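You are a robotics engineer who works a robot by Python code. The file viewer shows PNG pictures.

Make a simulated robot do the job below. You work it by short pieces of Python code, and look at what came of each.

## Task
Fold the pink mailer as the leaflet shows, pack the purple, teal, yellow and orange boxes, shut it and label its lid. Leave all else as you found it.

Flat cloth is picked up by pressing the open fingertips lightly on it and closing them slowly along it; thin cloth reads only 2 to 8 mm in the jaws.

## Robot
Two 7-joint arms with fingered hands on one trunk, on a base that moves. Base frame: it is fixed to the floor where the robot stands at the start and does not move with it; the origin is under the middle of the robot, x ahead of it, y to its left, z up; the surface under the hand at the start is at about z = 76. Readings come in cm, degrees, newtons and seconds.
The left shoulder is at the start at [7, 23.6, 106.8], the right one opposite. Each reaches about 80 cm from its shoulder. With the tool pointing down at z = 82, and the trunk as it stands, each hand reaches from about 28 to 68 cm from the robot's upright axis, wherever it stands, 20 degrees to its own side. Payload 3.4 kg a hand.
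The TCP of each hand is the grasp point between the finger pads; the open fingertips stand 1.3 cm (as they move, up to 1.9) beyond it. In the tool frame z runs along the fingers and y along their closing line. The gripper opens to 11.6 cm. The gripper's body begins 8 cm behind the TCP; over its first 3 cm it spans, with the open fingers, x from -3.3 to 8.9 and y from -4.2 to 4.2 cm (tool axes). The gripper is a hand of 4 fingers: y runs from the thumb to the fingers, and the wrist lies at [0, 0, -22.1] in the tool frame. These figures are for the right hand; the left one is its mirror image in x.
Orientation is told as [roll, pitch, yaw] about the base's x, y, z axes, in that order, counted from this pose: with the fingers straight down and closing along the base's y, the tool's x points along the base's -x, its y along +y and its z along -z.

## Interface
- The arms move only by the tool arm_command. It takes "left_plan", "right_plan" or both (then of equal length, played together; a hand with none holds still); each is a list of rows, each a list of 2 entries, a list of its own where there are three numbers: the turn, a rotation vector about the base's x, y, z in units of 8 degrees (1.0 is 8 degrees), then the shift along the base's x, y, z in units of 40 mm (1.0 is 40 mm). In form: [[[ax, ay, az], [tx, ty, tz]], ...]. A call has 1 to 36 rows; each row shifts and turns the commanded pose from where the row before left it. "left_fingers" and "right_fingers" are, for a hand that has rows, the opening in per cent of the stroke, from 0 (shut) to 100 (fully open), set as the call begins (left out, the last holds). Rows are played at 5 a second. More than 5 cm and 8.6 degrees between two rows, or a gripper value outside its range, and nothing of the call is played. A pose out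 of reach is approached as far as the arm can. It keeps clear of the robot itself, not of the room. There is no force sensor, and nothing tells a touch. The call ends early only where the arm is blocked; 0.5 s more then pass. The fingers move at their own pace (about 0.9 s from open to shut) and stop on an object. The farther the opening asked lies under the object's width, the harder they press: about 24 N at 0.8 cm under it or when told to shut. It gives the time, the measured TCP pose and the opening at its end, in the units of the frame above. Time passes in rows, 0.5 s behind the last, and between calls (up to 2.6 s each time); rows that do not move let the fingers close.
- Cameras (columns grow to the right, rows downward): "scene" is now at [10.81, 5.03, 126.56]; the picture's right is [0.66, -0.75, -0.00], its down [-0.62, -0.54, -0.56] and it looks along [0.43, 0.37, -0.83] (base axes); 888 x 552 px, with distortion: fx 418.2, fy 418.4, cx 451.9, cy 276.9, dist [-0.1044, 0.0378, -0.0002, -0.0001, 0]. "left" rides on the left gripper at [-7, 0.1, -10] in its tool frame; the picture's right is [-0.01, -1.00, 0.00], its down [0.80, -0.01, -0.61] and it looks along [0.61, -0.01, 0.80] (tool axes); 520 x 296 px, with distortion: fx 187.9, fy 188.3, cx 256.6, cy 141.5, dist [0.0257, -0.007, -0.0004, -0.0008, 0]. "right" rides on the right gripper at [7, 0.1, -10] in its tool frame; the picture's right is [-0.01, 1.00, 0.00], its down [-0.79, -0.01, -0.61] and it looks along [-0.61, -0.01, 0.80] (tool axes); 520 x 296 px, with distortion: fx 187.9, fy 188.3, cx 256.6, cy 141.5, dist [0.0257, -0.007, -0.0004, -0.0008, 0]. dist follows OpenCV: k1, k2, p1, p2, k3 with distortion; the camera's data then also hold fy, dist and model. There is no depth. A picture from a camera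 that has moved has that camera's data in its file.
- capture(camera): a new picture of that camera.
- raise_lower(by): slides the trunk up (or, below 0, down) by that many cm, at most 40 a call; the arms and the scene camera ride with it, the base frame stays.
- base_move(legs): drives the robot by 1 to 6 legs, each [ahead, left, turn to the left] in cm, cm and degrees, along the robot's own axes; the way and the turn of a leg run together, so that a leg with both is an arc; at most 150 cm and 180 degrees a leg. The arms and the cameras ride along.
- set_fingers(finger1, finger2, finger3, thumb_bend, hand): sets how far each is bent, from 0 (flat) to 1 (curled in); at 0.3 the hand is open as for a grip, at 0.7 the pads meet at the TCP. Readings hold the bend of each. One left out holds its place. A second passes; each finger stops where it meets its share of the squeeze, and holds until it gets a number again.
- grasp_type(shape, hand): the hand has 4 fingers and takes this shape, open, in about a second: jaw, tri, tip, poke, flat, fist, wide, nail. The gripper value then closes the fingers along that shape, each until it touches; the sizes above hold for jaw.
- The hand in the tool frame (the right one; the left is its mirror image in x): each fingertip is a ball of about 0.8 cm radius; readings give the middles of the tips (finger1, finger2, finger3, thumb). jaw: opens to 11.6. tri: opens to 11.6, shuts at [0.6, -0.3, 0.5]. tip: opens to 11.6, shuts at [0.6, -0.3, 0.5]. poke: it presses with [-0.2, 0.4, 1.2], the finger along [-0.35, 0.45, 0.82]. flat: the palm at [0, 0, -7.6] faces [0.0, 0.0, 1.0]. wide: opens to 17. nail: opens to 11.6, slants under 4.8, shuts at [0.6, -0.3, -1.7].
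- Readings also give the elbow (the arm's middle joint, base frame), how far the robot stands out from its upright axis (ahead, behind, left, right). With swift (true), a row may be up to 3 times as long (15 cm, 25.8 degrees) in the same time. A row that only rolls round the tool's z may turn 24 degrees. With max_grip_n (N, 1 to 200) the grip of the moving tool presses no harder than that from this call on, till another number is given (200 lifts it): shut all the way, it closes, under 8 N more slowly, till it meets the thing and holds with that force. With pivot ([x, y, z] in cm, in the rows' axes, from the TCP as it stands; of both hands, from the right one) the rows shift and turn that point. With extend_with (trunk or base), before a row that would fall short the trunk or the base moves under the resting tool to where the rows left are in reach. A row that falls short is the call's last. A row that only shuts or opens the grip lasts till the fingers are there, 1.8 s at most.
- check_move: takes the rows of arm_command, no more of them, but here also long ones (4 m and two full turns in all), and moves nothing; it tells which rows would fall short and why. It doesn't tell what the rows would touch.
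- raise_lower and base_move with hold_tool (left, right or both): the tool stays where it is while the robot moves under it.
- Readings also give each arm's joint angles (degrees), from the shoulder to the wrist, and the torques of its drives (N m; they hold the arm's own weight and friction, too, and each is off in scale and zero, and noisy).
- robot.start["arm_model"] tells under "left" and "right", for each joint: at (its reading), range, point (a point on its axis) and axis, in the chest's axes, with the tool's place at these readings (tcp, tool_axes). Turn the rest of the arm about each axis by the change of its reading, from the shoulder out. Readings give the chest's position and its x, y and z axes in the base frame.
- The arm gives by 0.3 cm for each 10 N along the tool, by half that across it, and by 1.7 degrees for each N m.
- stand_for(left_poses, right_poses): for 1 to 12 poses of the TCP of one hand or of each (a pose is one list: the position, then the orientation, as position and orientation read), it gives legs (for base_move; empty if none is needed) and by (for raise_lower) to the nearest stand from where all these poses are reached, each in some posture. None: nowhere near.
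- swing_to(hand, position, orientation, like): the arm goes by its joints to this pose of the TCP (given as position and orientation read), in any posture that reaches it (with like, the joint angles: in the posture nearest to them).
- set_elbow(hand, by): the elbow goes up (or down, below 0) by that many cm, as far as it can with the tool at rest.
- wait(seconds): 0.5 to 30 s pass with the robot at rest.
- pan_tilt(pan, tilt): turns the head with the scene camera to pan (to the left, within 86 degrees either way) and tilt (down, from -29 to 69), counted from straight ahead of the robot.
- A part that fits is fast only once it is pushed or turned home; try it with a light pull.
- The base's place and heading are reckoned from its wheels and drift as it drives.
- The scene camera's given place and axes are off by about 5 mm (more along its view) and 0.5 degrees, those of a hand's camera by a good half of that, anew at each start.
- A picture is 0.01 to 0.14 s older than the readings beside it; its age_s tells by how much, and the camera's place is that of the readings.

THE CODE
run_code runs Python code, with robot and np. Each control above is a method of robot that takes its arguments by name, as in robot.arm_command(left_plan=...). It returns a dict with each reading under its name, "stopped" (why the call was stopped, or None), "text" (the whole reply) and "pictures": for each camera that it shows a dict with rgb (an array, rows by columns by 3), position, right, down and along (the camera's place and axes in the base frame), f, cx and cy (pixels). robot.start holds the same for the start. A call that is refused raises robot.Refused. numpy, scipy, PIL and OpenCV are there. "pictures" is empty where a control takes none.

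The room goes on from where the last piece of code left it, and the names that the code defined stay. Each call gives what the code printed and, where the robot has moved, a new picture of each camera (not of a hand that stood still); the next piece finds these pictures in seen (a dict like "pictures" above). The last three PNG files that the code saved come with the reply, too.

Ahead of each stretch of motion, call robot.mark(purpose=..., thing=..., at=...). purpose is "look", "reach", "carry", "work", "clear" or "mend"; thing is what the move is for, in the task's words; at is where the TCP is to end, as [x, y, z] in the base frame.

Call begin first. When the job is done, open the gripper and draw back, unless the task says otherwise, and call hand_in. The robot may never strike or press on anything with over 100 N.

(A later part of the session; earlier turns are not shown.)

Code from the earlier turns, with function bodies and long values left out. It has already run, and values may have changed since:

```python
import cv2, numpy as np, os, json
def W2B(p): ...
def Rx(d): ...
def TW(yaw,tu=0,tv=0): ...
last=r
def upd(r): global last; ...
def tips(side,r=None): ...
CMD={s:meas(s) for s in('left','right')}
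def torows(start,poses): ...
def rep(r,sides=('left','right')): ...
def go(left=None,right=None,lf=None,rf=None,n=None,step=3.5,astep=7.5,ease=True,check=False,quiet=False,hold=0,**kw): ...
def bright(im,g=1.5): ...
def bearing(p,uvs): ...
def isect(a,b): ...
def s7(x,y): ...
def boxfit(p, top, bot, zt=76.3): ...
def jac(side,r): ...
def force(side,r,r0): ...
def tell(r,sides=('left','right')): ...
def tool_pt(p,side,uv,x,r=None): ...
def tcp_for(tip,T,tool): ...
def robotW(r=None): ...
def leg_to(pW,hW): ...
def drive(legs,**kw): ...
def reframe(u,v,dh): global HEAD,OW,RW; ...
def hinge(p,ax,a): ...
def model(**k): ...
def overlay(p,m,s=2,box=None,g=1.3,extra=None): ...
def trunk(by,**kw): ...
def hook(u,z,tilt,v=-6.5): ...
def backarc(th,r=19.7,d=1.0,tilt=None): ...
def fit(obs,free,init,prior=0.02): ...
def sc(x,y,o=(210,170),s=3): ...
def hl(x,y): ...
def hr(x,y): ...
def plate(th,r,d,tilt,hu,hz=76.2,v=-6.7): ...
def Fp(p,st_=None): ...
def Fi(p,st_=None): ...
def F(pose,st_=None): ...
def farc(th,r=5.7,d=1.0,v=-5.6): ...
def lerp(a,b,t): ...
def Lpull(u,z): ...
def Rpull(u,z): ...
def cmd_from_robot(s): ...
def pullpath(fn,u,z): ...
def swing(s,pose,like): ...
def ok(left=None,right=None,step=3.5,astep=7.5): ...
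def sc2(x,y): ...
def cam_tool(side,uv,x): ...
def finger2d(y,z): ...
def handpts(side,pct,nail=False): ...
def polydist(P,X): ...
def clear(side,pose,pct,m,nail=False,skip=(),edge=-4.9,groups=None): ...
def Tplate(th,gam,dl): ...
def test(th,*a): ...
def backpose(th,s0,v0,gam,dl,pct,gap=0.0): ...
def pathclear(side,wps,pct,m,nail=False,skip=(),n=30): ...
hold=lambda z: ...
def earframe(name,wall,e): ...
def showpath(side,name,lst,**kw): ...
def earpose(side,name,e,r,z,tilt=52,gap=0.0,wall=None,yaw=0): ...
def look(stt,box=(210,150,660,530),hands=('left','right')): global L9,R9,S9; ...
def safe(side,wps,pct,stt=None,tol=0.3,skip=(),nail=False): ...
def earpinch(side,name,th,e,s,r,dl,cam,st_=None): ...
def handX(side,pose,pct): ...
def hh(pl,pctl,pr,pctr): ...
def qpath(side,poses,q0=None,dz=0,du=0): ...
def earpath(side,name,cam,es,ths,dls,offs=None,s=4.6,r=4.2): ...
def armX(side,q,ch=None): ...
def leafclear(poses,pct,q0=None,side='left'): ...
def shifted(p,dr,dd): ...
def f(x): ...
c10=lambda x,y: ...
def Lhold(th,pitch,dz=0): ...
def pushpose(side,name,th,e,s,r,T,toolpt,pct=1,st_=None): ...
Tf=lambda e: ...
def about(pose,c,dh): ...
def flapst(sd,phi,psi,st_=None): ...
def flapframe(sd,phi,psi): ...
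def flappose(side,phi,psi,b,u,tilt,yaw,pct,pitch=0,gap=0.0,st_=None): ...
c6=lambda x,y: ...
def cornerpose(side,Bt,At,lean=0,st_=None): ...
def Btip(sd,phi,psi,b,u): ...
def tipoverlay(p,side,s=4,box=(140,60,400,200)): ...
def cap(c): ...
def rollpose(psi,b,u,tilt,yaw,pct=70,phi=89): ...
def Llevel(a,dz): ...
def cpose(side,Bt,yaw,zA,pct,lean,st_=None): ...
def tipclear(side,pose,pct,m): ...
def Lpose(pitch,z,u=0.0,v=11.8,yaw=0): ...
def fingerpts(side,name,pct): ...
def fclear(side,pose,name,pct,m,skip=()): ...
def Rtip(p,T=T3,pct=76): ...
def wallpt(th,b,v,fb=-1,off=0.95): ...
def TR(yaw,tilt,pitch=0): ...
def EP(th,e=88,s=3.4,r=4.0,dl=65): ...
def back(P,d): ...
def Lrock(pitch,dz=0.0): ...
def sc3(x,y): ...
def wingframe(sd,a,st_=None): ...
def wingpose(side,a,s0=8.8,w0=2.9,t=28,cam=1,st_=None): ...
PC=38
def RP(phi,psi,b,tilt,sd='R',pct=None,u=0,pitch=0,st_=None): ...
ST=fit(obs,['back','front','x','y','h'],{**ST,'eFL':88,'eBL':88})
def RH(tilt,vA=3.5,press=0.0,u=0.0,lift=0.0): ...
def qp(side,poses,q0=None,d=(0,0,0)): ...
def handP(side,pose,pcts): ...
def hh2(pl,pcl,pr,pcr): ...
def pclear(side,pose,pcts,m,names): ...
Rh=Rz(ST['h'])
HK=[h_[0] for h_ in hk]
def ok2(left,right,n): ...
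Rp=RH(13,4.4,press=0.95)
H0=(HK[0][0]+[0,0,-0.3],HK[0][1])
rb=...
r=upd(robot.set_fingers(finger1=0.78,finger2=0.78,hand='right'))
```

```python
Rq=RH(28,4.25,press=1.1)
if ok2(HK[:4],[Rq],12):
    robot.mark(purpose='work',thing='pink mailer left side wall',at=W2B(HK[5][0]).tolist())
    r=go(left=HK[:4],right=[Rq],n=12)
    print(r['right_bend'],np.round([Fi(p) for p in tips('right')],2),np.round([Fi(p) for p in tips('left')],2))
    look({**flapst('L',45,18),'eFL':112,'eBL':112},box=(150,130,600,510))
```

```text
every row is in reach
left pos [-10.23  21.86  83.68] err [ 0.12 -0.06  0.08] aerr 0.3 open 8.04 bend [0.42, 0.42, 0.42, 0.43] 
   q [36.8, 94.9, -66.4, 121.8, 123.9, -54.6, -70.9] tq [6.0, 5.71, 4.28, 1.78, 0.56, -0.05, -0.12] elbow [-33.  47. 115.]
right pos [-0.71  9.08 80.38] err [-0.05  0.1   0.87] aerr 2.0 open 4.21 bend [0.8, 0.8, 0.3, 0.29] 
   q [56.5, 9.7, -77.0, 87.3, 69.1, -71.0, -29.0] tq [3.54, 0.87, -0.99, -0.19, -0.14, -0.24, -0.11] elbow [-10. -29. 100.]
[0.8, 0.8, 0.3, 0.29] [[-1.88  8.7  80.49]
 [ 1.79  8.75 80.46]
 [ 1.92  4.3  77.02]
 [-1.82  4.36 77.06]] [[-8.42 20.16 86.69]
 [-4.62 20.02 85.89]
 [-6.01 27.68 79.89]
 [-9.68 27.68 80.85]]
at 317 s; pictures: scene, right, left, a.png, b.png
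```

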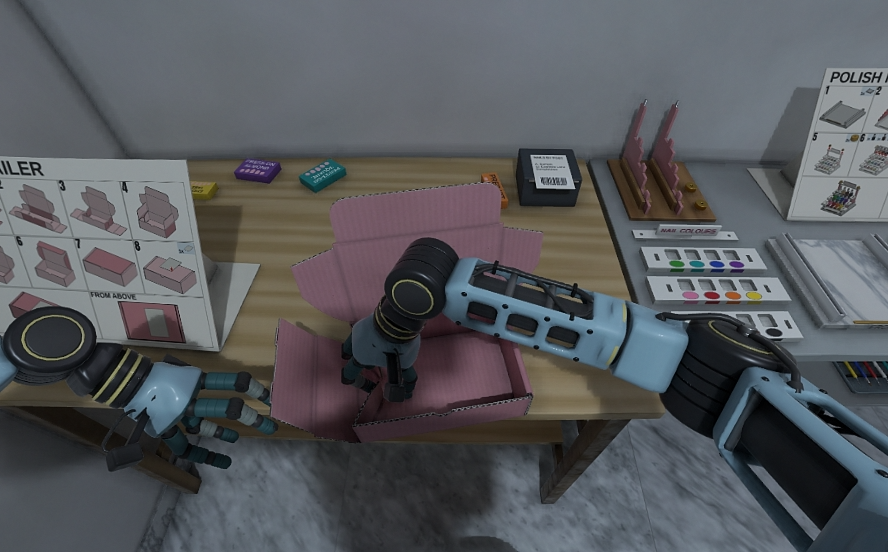

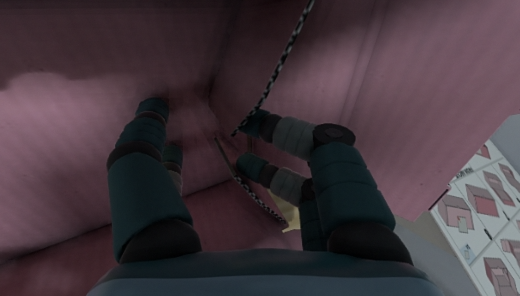

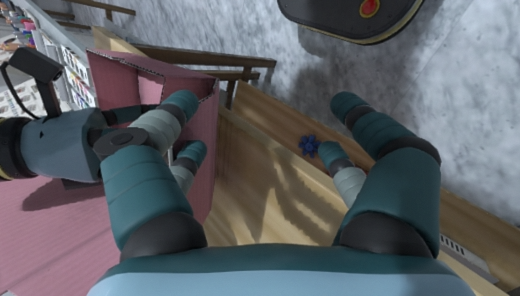

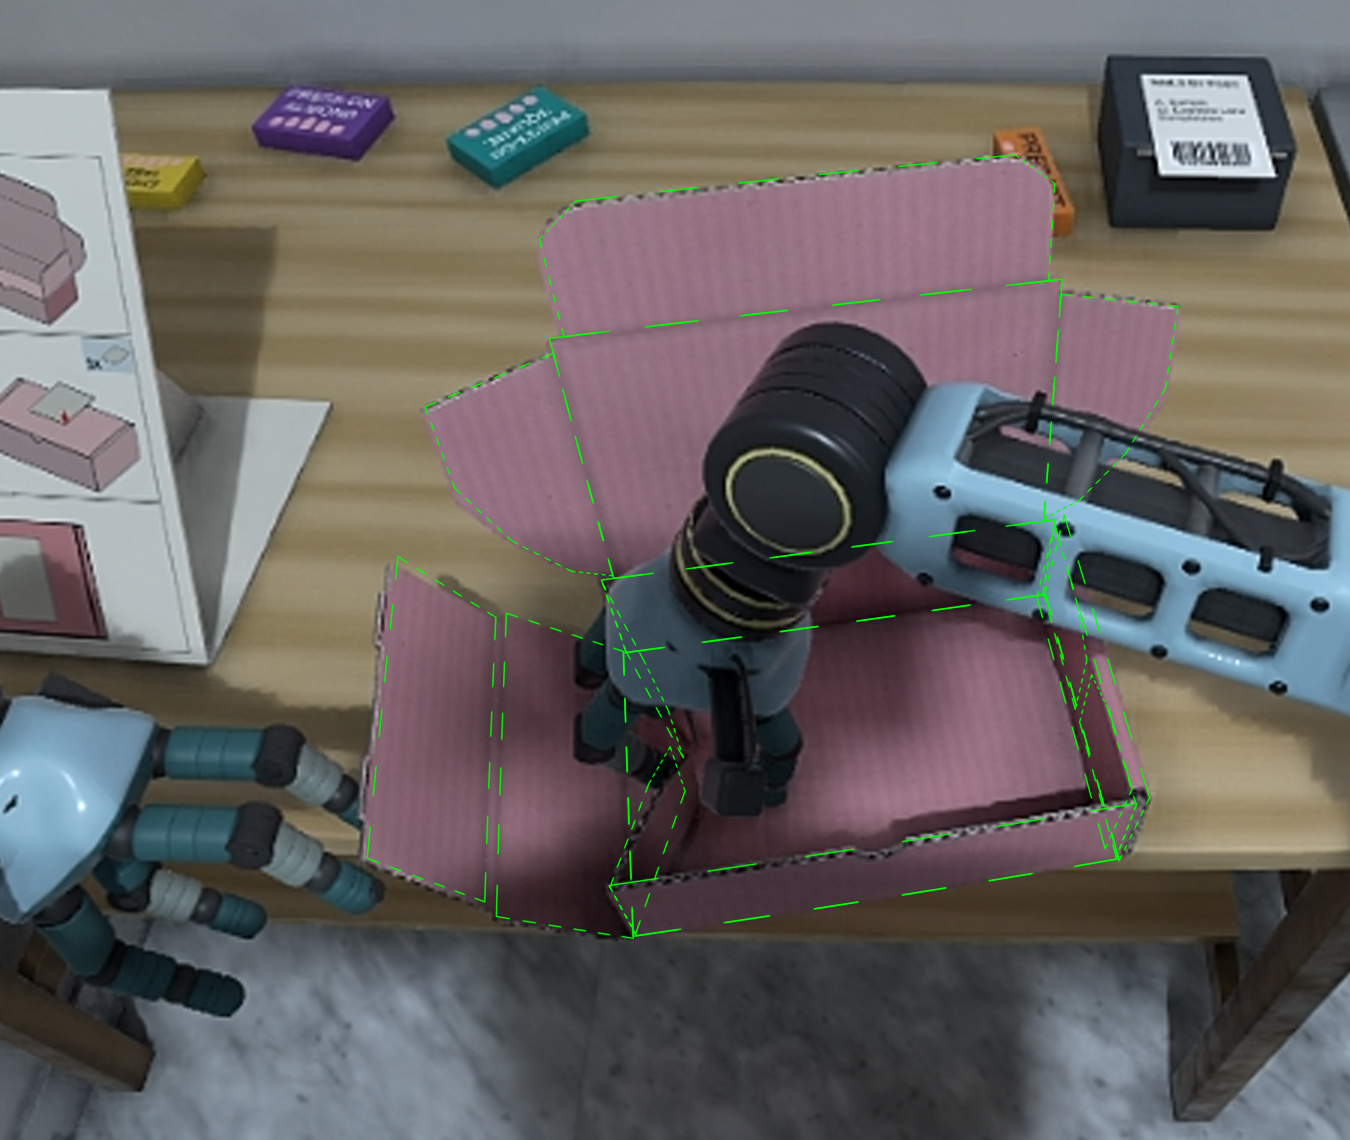

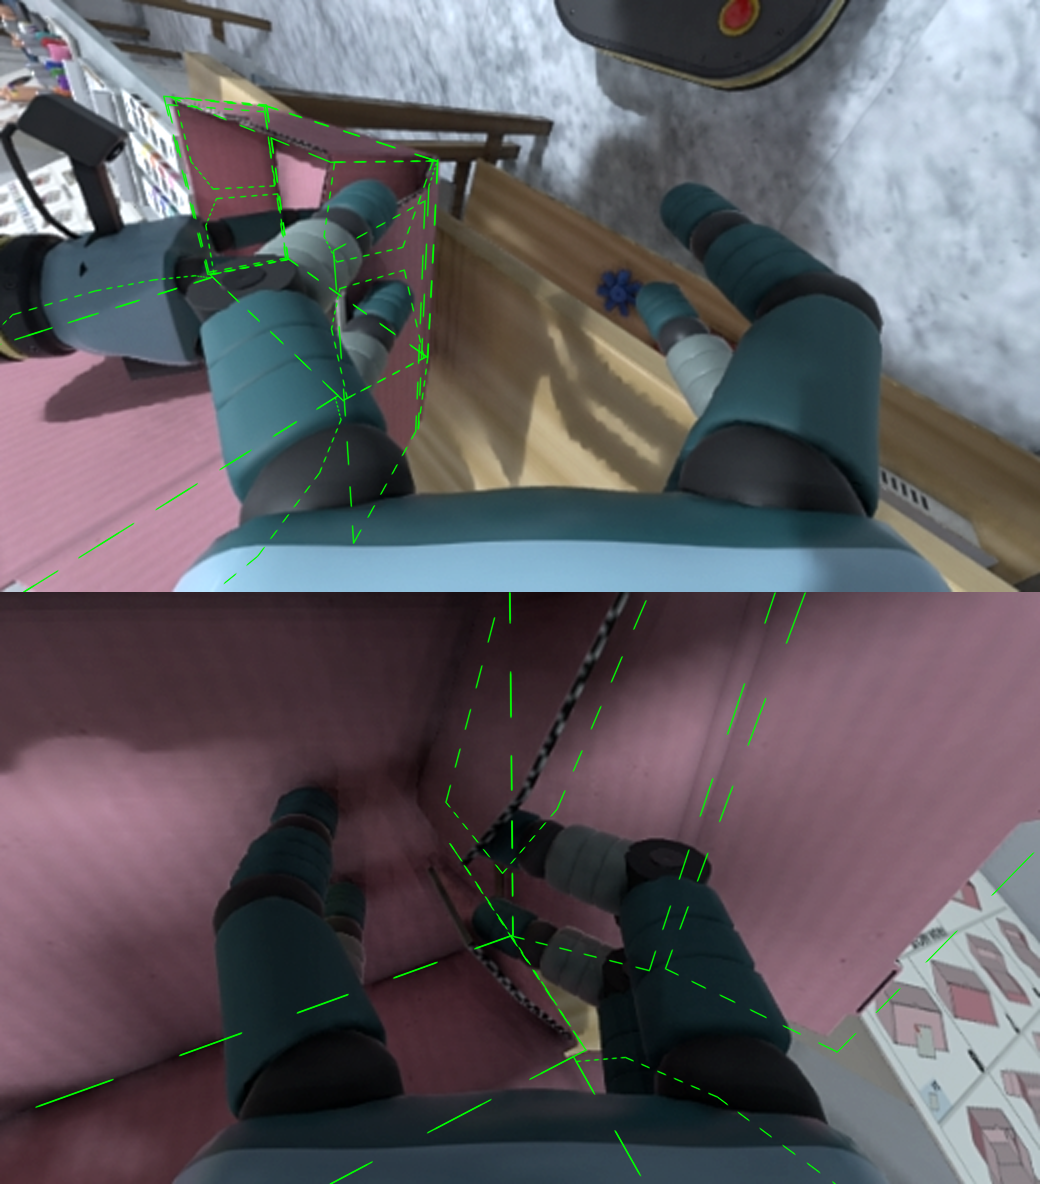

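```python
H82=flappose('left',83,33,5.0,-4.8,33,10,70,pitch=-18)[0]
def LP(phi,psi,b,tilt,pitch=0,st_=None): return RP(phi,psi,b,tilt,'L',pitch=pitch,st_=st_)
P0=LP(38,17,5.0,56,-3);preL=(P0[0]+Rh@[0,1.9,-1.1],P0[1])
bk1=flappose('left',62,25,5.0,-3.5,40,6,70,pitch=-12)[0]
bk2=flappose('left',42,18,5.0,-2.0,48,3,70,pitch=-7)[0]
m=model(**flapst('L',38,17))
print({k:v for k,v in clear('left',preL,38,m).items() if v[0]<3},{k:v for k,v in clear('left',P0,38,m).items() if v[0]<3})
Q,e=qp('left',[HK[4],H82,bk1,bk2,preL]);print(Q.round(),e,leafclear([bk1,bk2,preL],70))
if ok(left=[HK[4],H82]):
    r=go(left=[HK[4],H82],n=8)
    print(np.round([Fi(p) for p in tips('right')],2))
    look({**flapst('L',83,33),'eFL':120,'eBL':120},box=(150,130,600,510))
```

```text
{'tip+': (2.2, 'iL'), 'mid+': (2.3, 'iL'), 'tip-': (1.7, 'table'), 'mid-': (2.0, 'table')} {'tip+': (0.0, 'iL'), 'mid+': (0.1, 'iL'), 'tip-': (2.8, 'table')}
[[  40.   90.  -63.  127.  117.  -57.  -56.]
 [  43.   81.  -61.  129.  107.  -61.  -39.]
 [  39.   92.  -64.  125.  120.  -52.  -65.]
 [  35.   92.  -70.  113.  137.  -49.  -94.]
 [  35.   85.  -70.   99.  148.  -55. -108.]] 0.0 (6.9, 0.0)
left pos [-8.61 13.37 87.38] err [0.16 0.24 0.32] aerr 0.4 open 7.76 bend [0.42, 0.48, 0.42, 0.43] 
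   q [42.4, 80.9, -59.5, 129.4, 107.1, -61.8, -38.5] tq [7.31, 1.29, 4.05, 6.19, 1.21, 0.71, -0.35] elbow [-29.  46. 110.]
[[-1.82  8.65 80.66]
 [ 1.93  8.76 80.59]
 [ 1.95  4.18 76.96]
 [-1.81  4.2  77.05]]
at 319 s; pictures: scene, left, a.png, b.png
```

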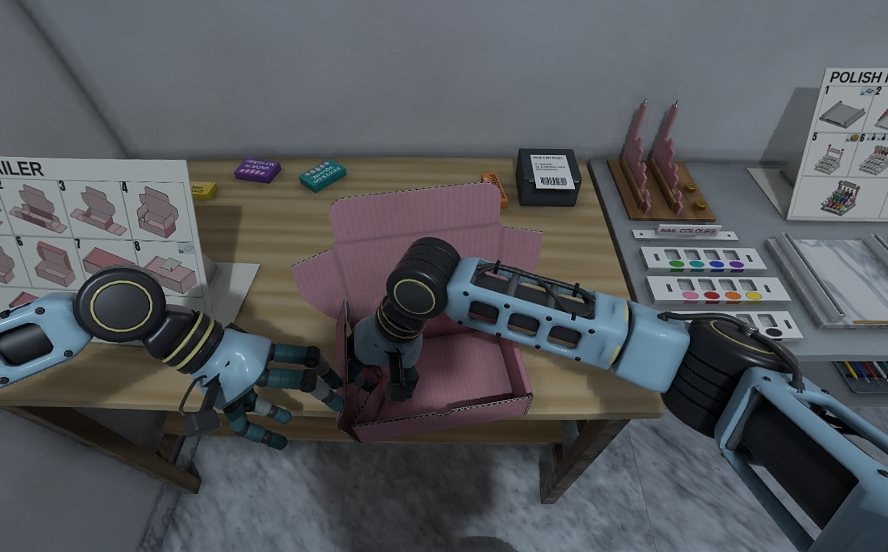

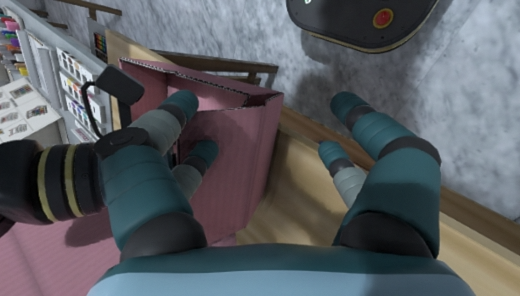

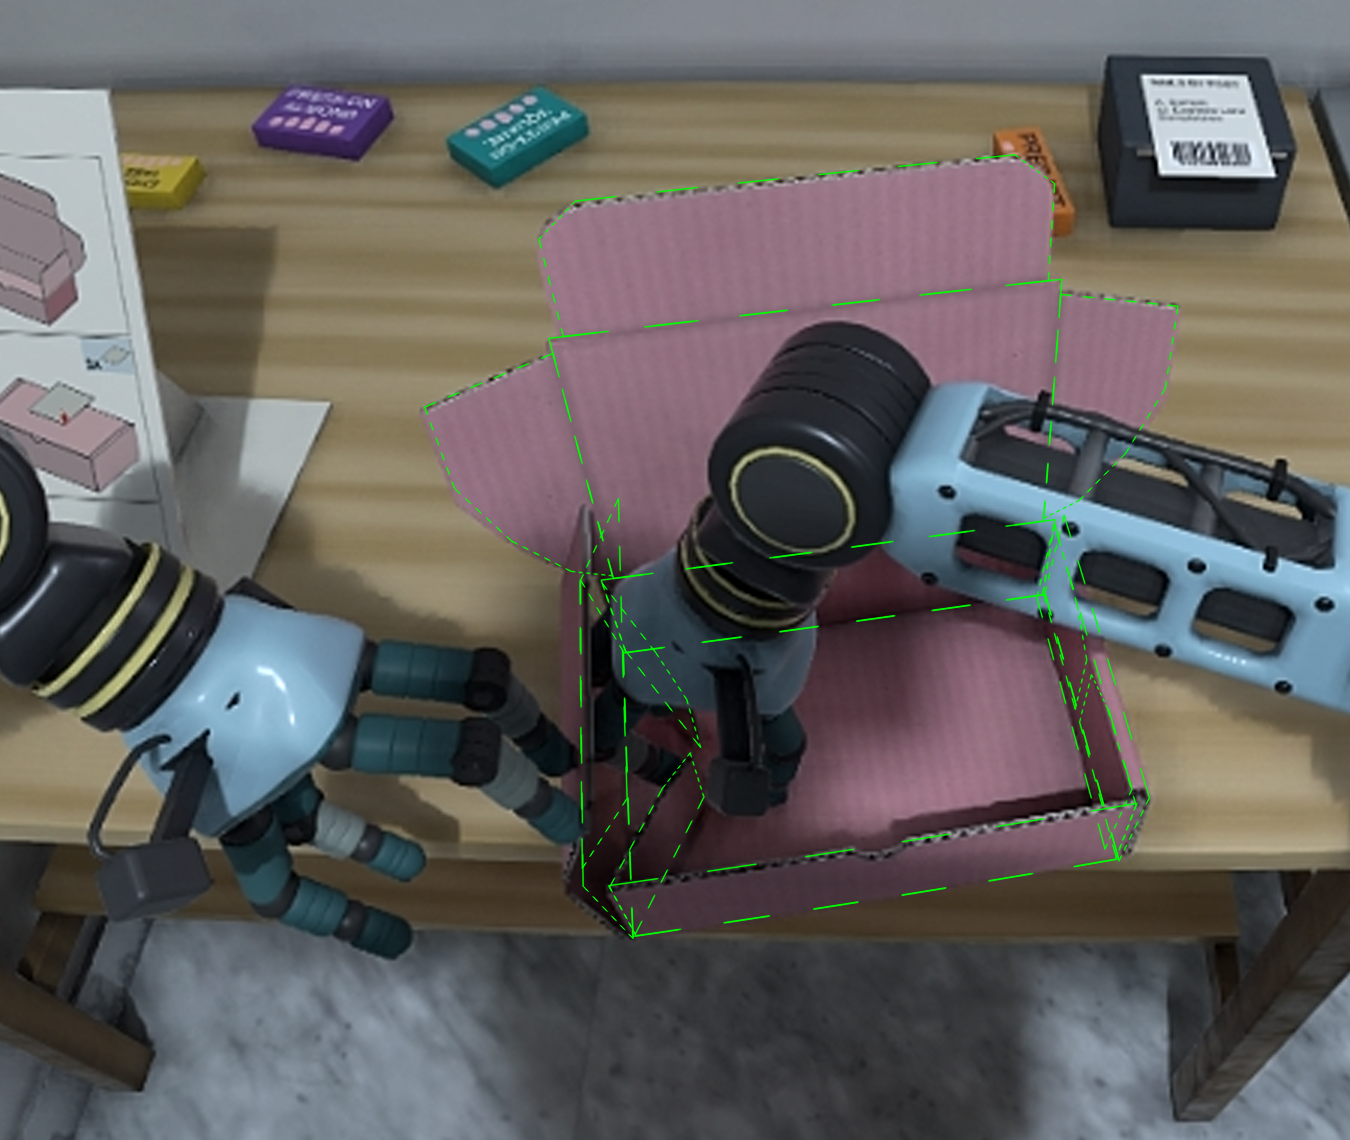

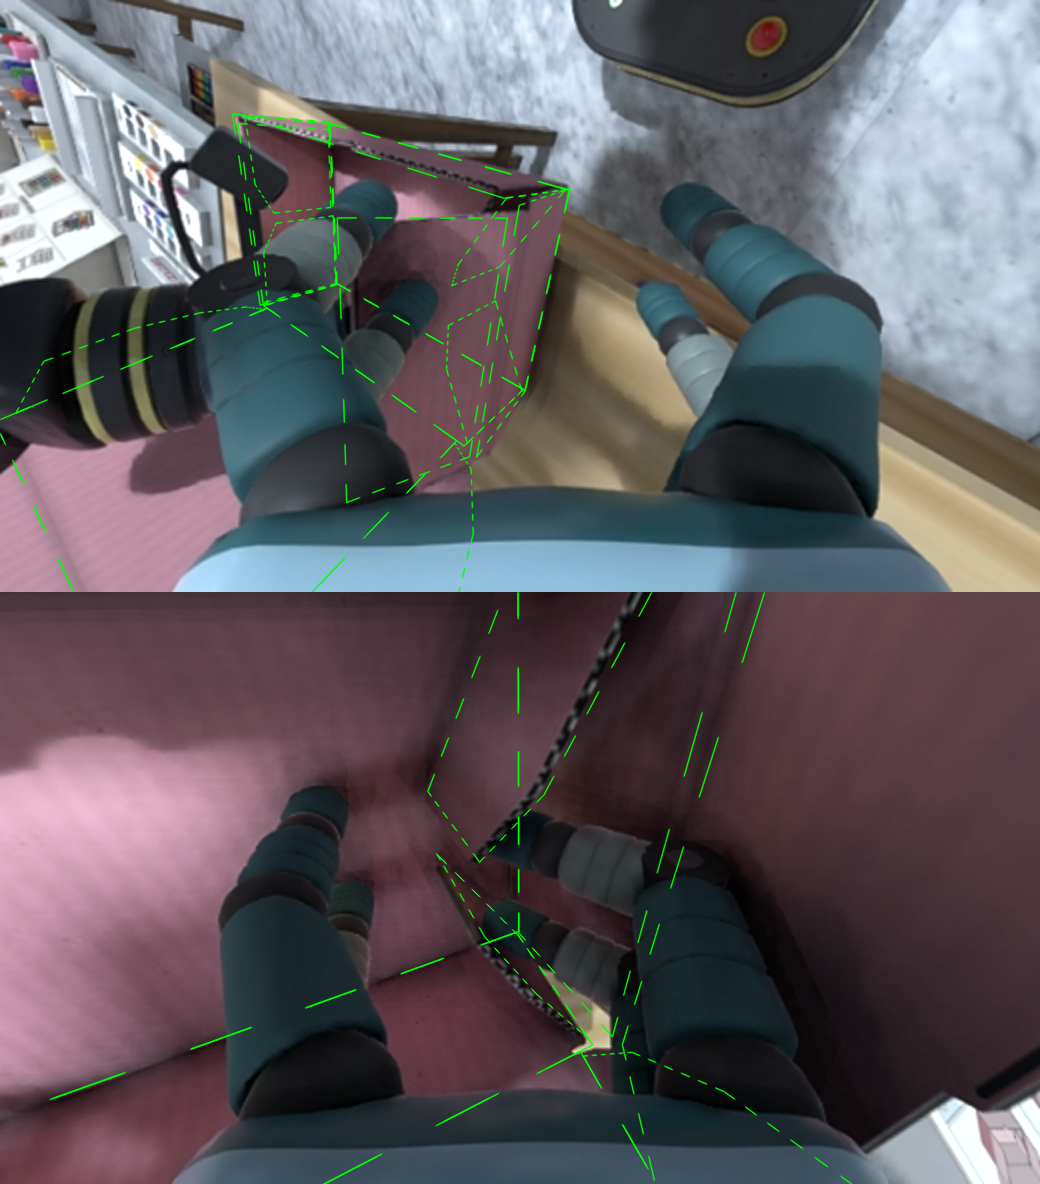

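```python
w=[bk1,bk2,preL]
if ok(left=w):
    robot.mark(purpose='reach',thing='pink mailer left side wall',at=W2B(preL[0]).tolist())
    r=go(left=w,lf=PC,n=10)
    look({**flapst('L',38,17),'eFL':120,'eBL':120},box=(150,130,600,510))
```

```text
left pos [-3.49 24.41 81.65] err [-0.06  0.02  0.28] aerr 0.2 open 4.36 bend [0.55, 0.55, 0.55, 0.55] 
   q [32.1, 85.3, -66.2, 99.9, 147.4, -54.9, -106.7] tq [6.71, 6.93, 4.37, 1.25, 0.47, -0.31, -0.07] elbow [-31.  47. 111.]
at 322 s; pictures: scene, right, left, a.png, b.png
```

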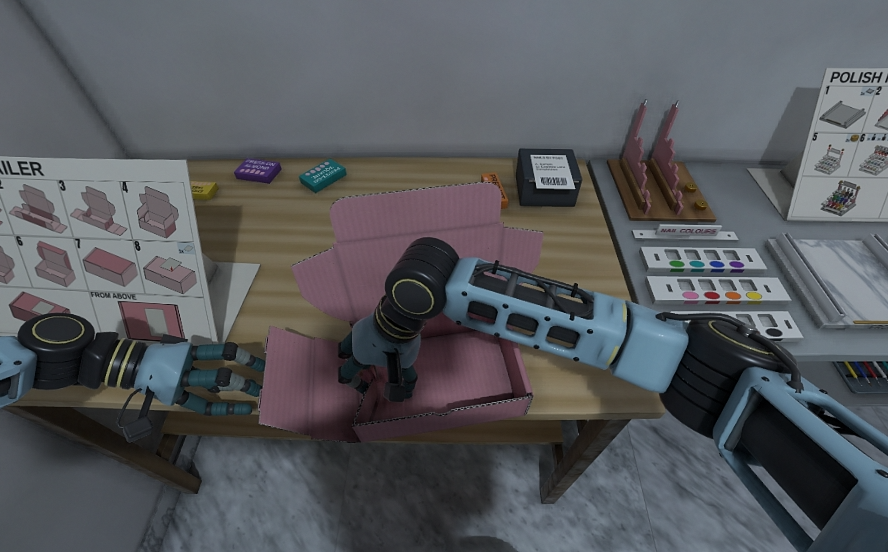

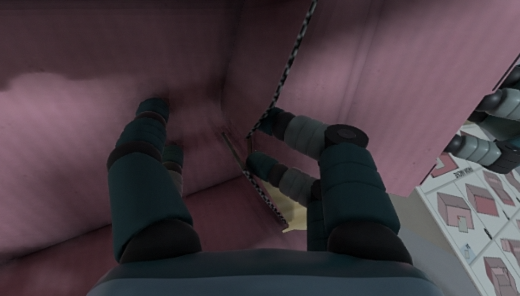

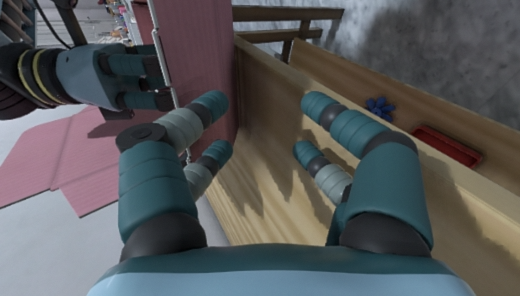

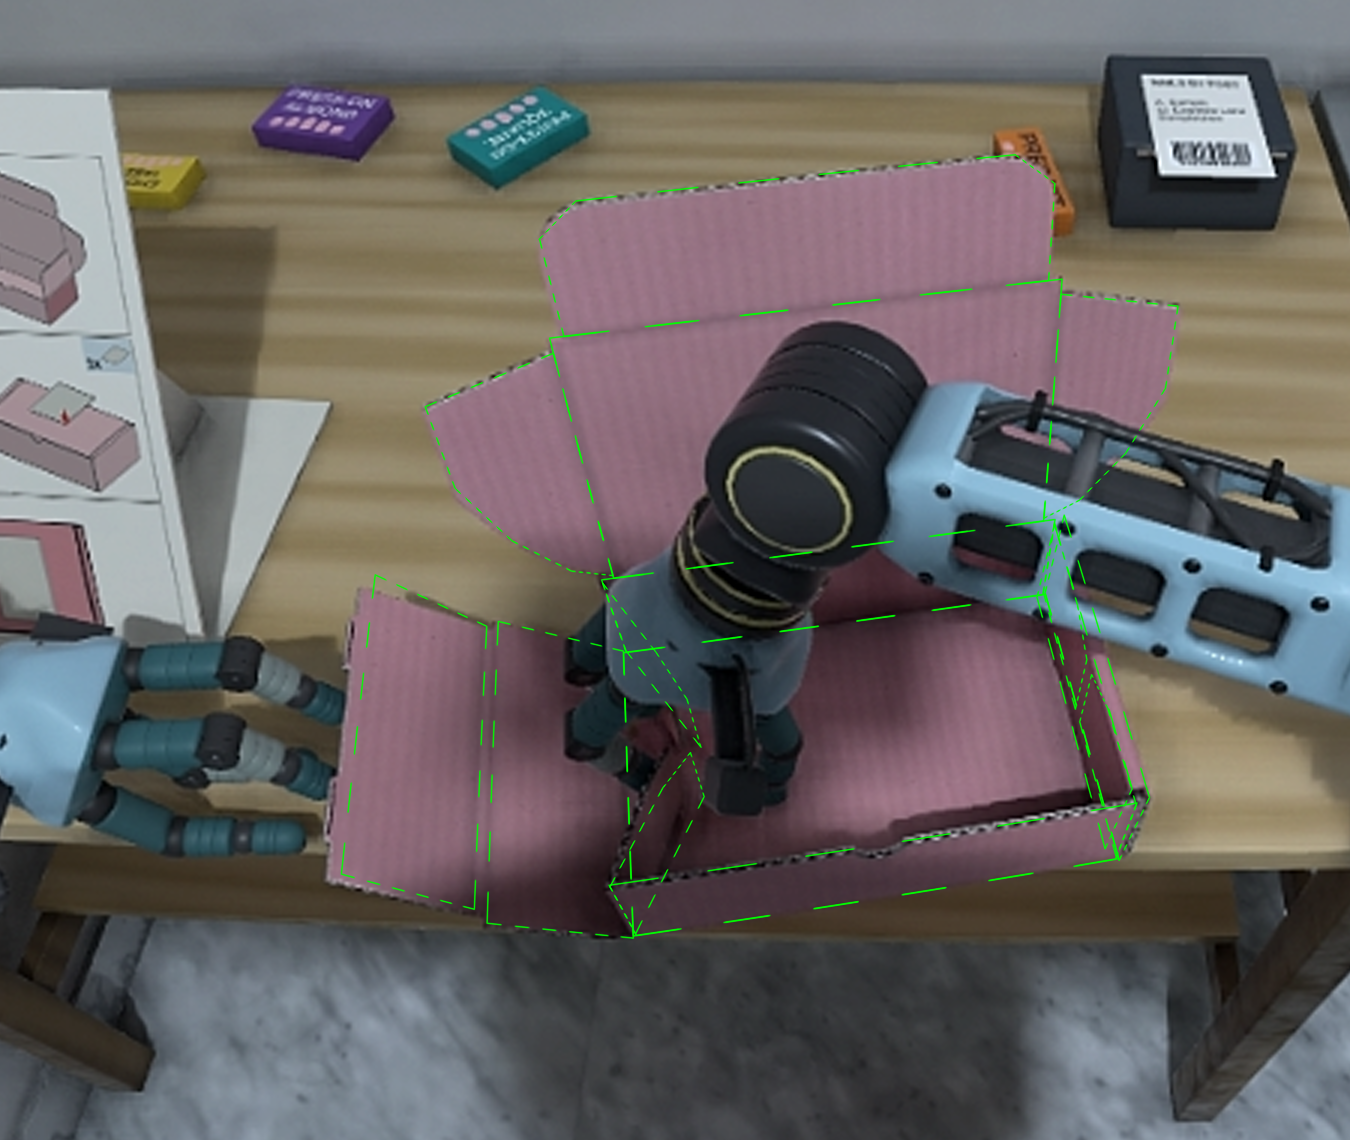

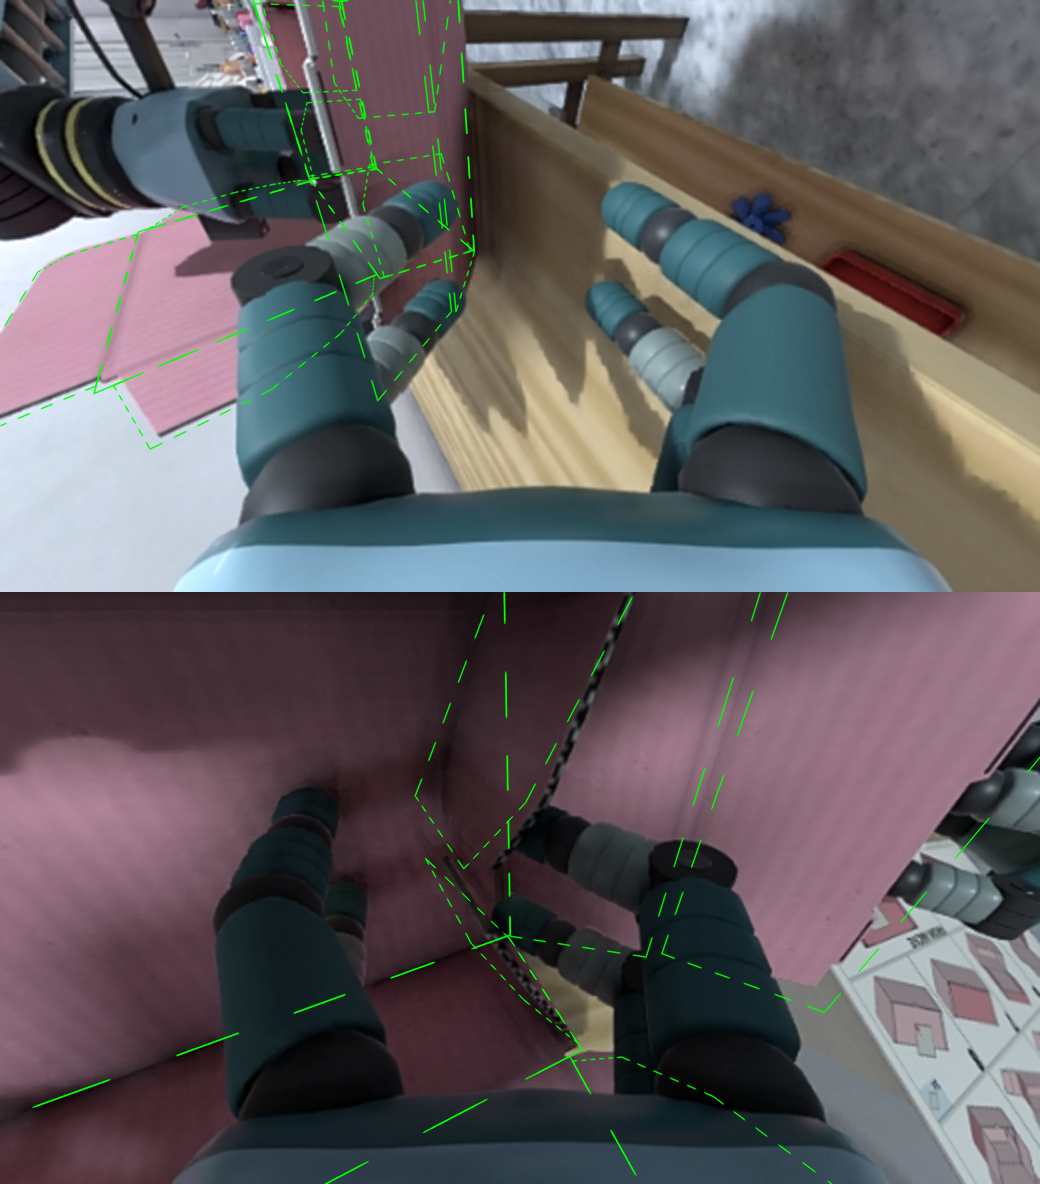

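```python
robot.mark(purpose='clear',thing='pink mailer left ears',at=W2B(RH(28,4.25,lift=6)[0]).tolist())
r=upd(robot.set_fingers(finger1=0.45,finger2=0.45,hand='right'))
print(r['right_bend'],np.round([Fi(p) for p in tips('right')],2))
x1=RH(26,4.0,lift=3.0);x2=F((np.array([0,3.0,87.0]),Rx(14)@TW(0)));x3=F((np.array([0,-9.0,87.6]),Rx(2)@TW(0)));x4=F((np.array([0,-11.5,85.6]),TW(0)))
m=model(**{**flapst('L',36,12),'eFL':88,'eBL':88})
print(pathclear('right',[x1],100,m,skip=('base',)))
sv=CMD['right'];CMD['right']=x1;print(pathclear('right',[x2,x3,x4],60,m));CMD['right']=sv
if max(r['right_bend'][:2])<0.5 and ok(right=[x1,x2,x3,x4]):
    r=go(right=[x1],n=3,quiet=True)
    robot.mark(purpose='reach',thing='pink mailer right side wall (to hold the box)',at=W2B(F((np.array([0,-11.5,80.0]),TW(0)))[0]).tolist())
    r=go(right=[x2,x3,x4],rf=45)
    ST=flapst('L',34,12);ST.update(eFL=88,eBL=88)
    look(ST,box=(150,130,600,510))
```

```text
[0.5, 0.51, 0.31, 0.29] [[-2.01 13.47 81.61]
 [ 1.77 13.32 81.54]
 [ 1.84  4.3  77.09]
 [-1.85  4.31 77.13]]
{'mid+': (1.2, 'eBL'), 'tip-': (-0.7, 'table'), 'mid-': (0.3, 'table')}
{}
at 324 s; pictures: scene, right
```

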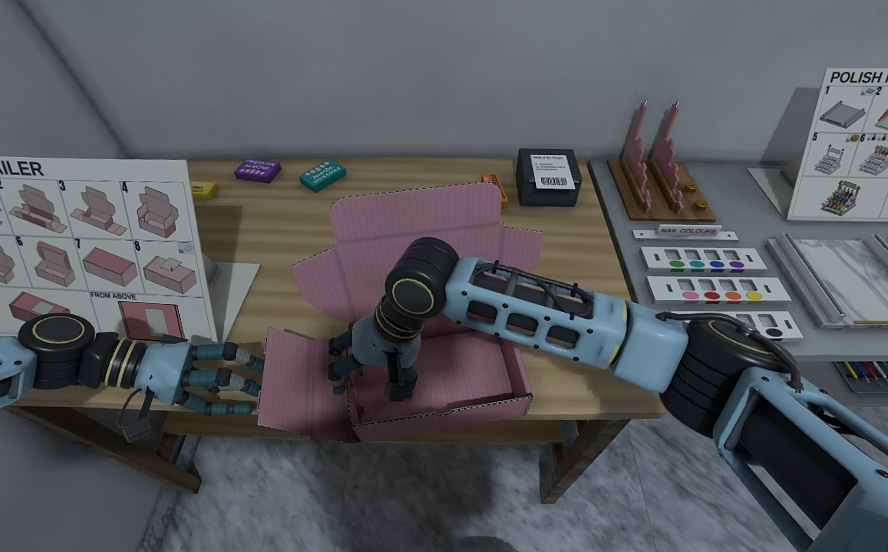

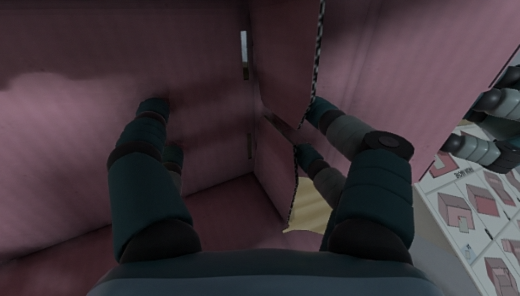

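```python
if ok(right=[x1,x2,x3,x4]):
    r=go(right=[x1],n=3,quiet=True)
    robot.mark(purpose='reach',thing='pink mailer right side wall (to hold the box)',at=W2B(F((np.array([0,-11.5,80.0]),TW(0)))[0]).tolist())
    r=go(right=[x2,x3,x4],rf=45)
    ST=flapst('L',34,12);ST.update(eFL=85,eBL=85)
    look(ST,box=(150,130,600,510))
```

```text
right pos [  2.83 -11.85  85.63] err [-0.33  0.16  0.03] aerr 0.4 open 5.15 bend [0.52, 0.52, 0.52, 0.53] 
   q [67.8, 32.8, -76.8, 105.0, 72.5, -95.5, -30.2] tq [11.5, -0.93, 5.81, 1.19, -0.04, -0.06, -0.02] elbow [-10. -40. 106.]
at 327 s; pictures: scene, right, a.png, b.png
```

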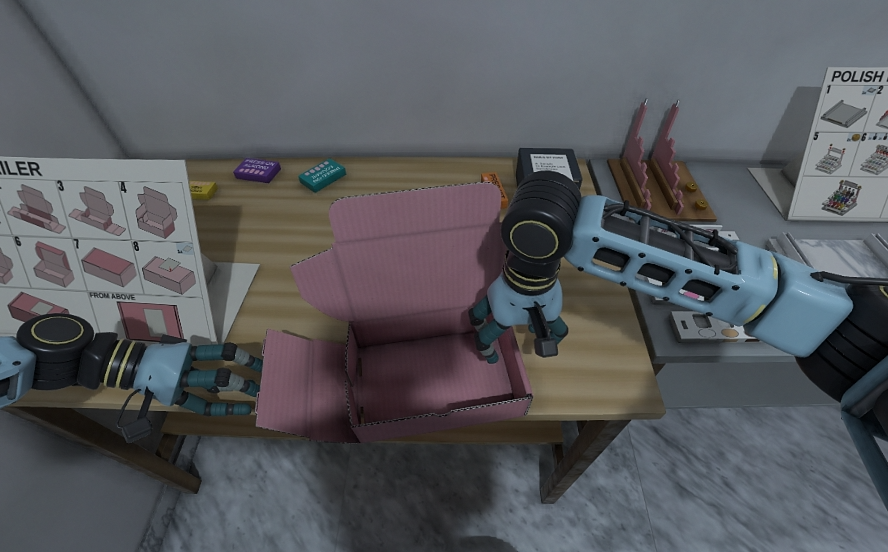

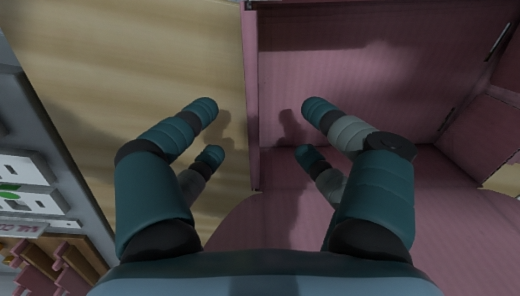

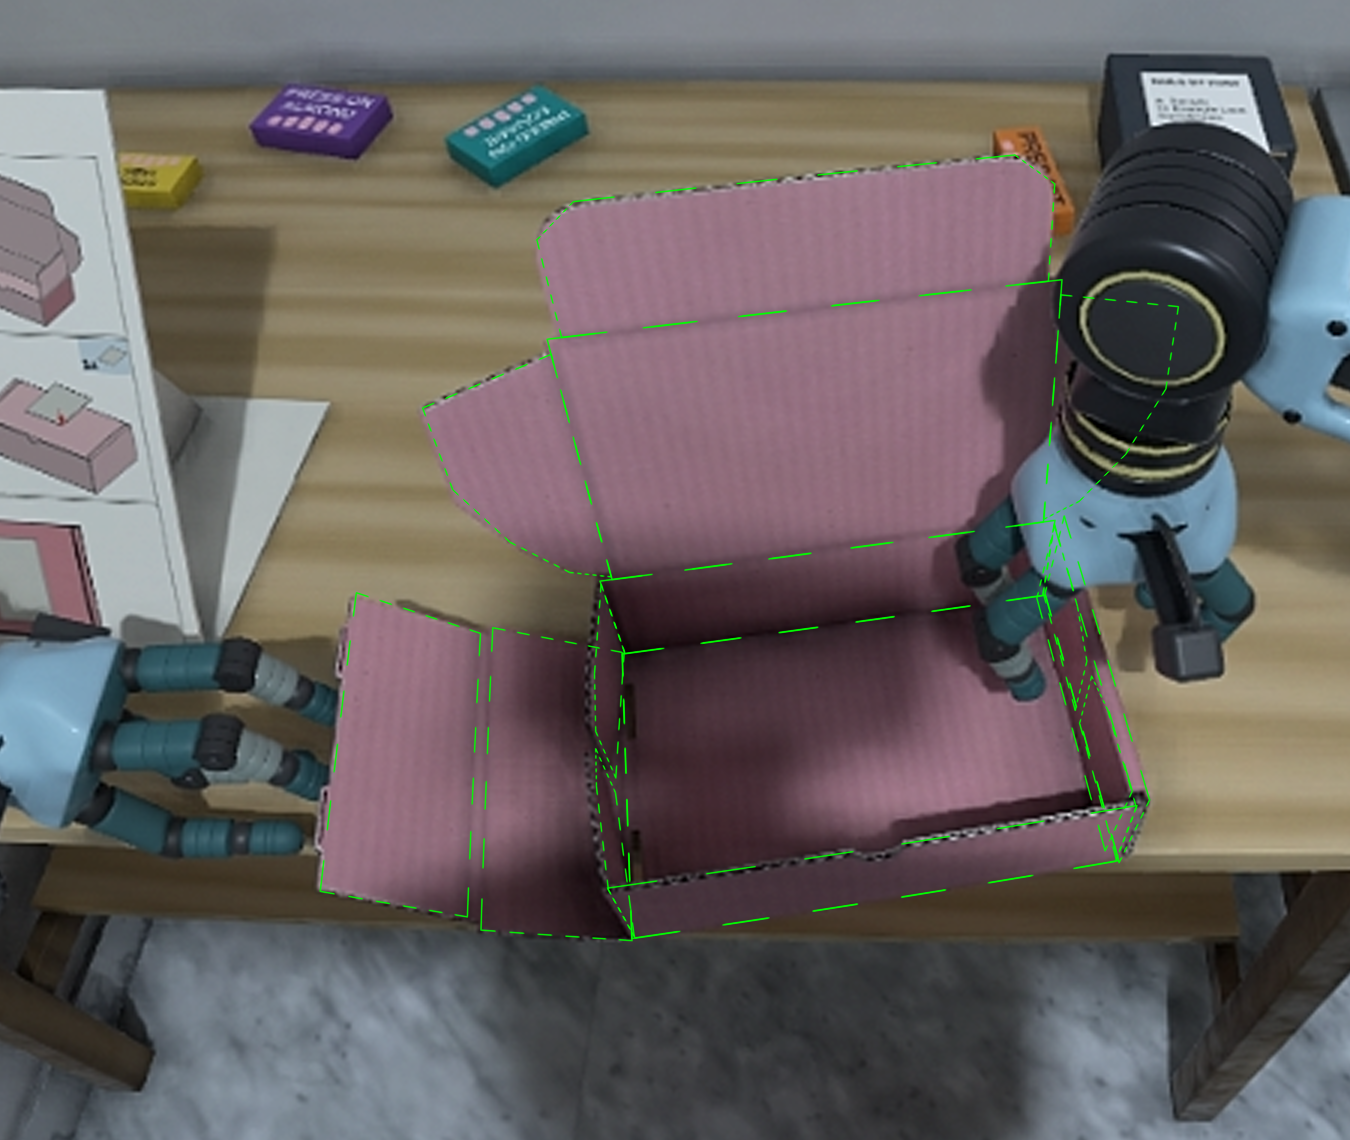

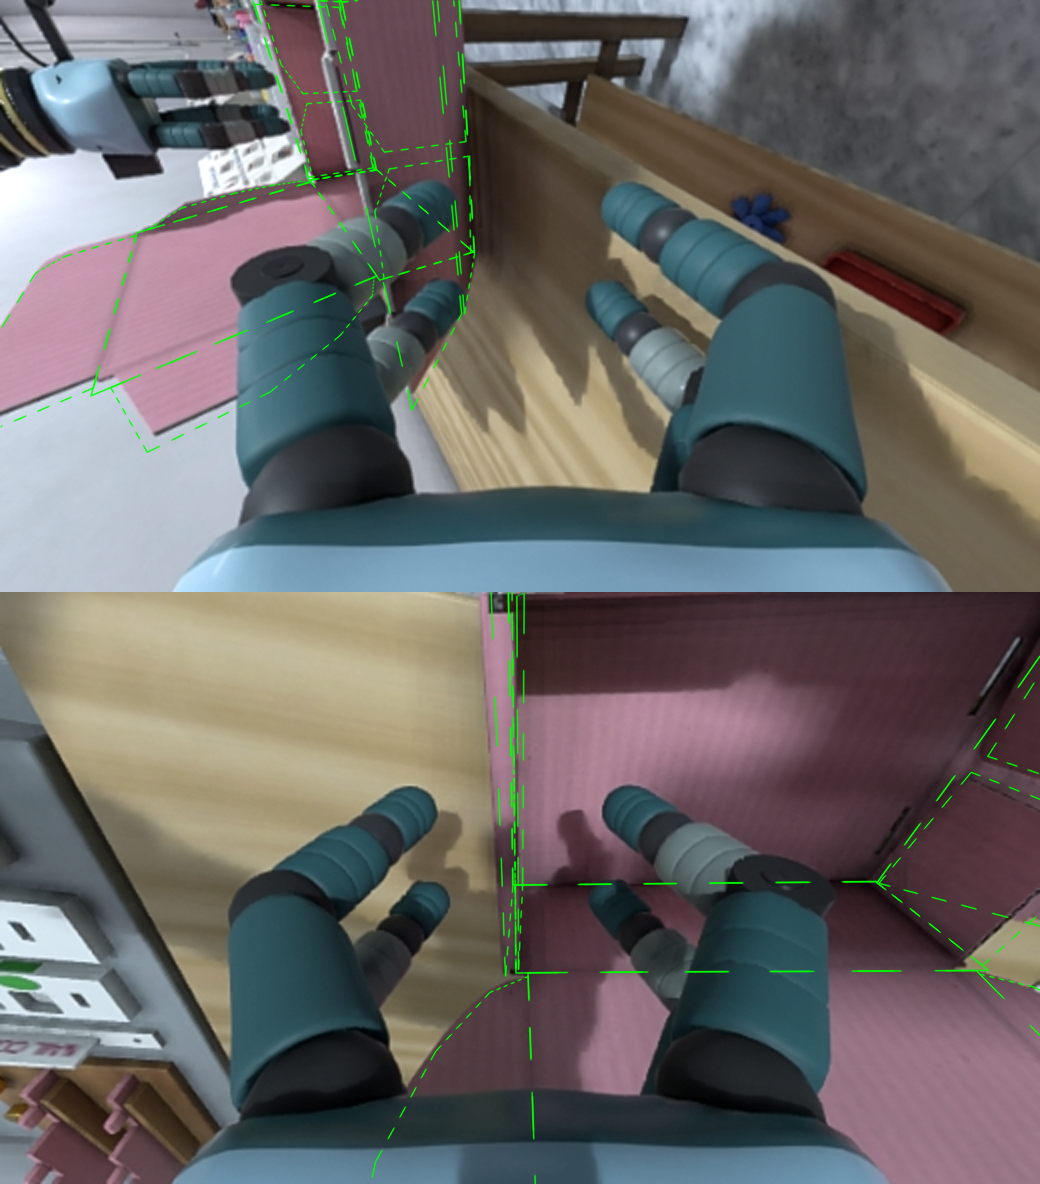

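```python
G=F((np.array([0,-11.72,80.4]),TW(0)));G2=(G[0]+[0,0,-0.5],G[1])
ph1=[LP(34,12,5.0,57,-3),LP(46,17,5.0,52,-3),LP(60,23,5.0,45,-3),LP(75,30,4.9,38,-2),LP(90,38,4.7,33,-1),LP(90,50,4.6,31),LP(90,62,4.5,30)]
for k,P in zip(((34,12),(46,17),(60,23),(75,30),(90,38),(90,50),(90,62)),ph1): print(k,{g:v for g,v in clear('left',P,PC,model(**flapst('L',*k))).items() if v[0]<1.5})
print(qp('left',ph1)[0].round(),leafclear(ph1,PC),hh(ph1[-1],PC,G,5))
if ok(right=[G]) and ok(left=ph1):
    r=go(right=[G],n=4,quiet=True)
    r=go(right=[],rf=0,n=2,quiet=True)
    rb=r
    r=go(right=[G2],n=2,quiet=True);print(r['right_fingertips'],force('right',r,rb))
    robot.mark(purpose='work',thing='pink mailer left side wall',at=W2B(ph1[-1][0]).tolist())
    r=go(left=ph1,n=16)
    print(np.round([Fi(p) for p in tips('left')],2))
    look(flapst('L',90,62),box=(150,130,600,510))
```

```text
(34, 12) {'tip+': (0.0, 'iL'), 'mid+': (-0.1, 'iL')}
(46, 17) {'tip+': (0.1, 'iL'), 'mid+': (0.2, 'iL')}
(60, 23) {'tip+': (0.1, 'iL'), 'mid+': (0.4, 'iL')}
(75, 30) {'tip+': (0.1, 'iL'), 'mid+': (0.7, 'iL')}
(90, 38) {'tip+': (0.1, 'iL'), 'mid+': (0.9, 'iL')}
(90, 50) {'tip+': (0.2, 'iL'), 'mid+': (1.1, 'iL')}
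(90, 62) {'tip+': (0.2, 'iL'), 'mid+': (1.1, 'iL'), 'tip-': (0.6, 'oL')}
[[  32.   84.  -67.  100.  148.  -54. -108.]
 [  35.   87.  -65.  108.  139.  -51.  -94.]
 [  40.   85.  -62.  116.  123.  -51.  -73.]
 [  46.   79.  -62.  122.  106.  -55.  -51.]
 [  50.   71.  -63.  124.   92.  -60.  -36.]
 [  51.   68.  -65.  124.   88.  -61.  -31.]
 [  51.   66.  -65.  124.   85.  -62.  -29.]] (7.2, 0.0) 14.3
[[1.86, 1.04, 0.38], [-1.87, 1.3, 0.22], [-1.91, -0.61, 0.26], [1.76, -0.95, 0.28]] [ 0.39  2.33 -7.32]
left pos [-0.77  9.92 85.83] err [ 0.05  0.08 -0.06] aerr 0.2 open 4.35 bend [0.55, 0.54, 0.55, 0.55] 
   q [54.5, 65.9, -69.1, 123.5, 85.8, -61.1, -29.0] tq [9.08, 1.62, 4.21, 3.04, 0.16, 0.4, -0.02] elbow [-23.  44. 107.]
[[-1.8   8.   86.86]
 [ 2.01  7.87 86.95]
 [ 1.93 13.13 83.91]
 [-1.77 13.11 83.86]]
at 336 s; pictures: scene, right, left, a.png, b.png
```

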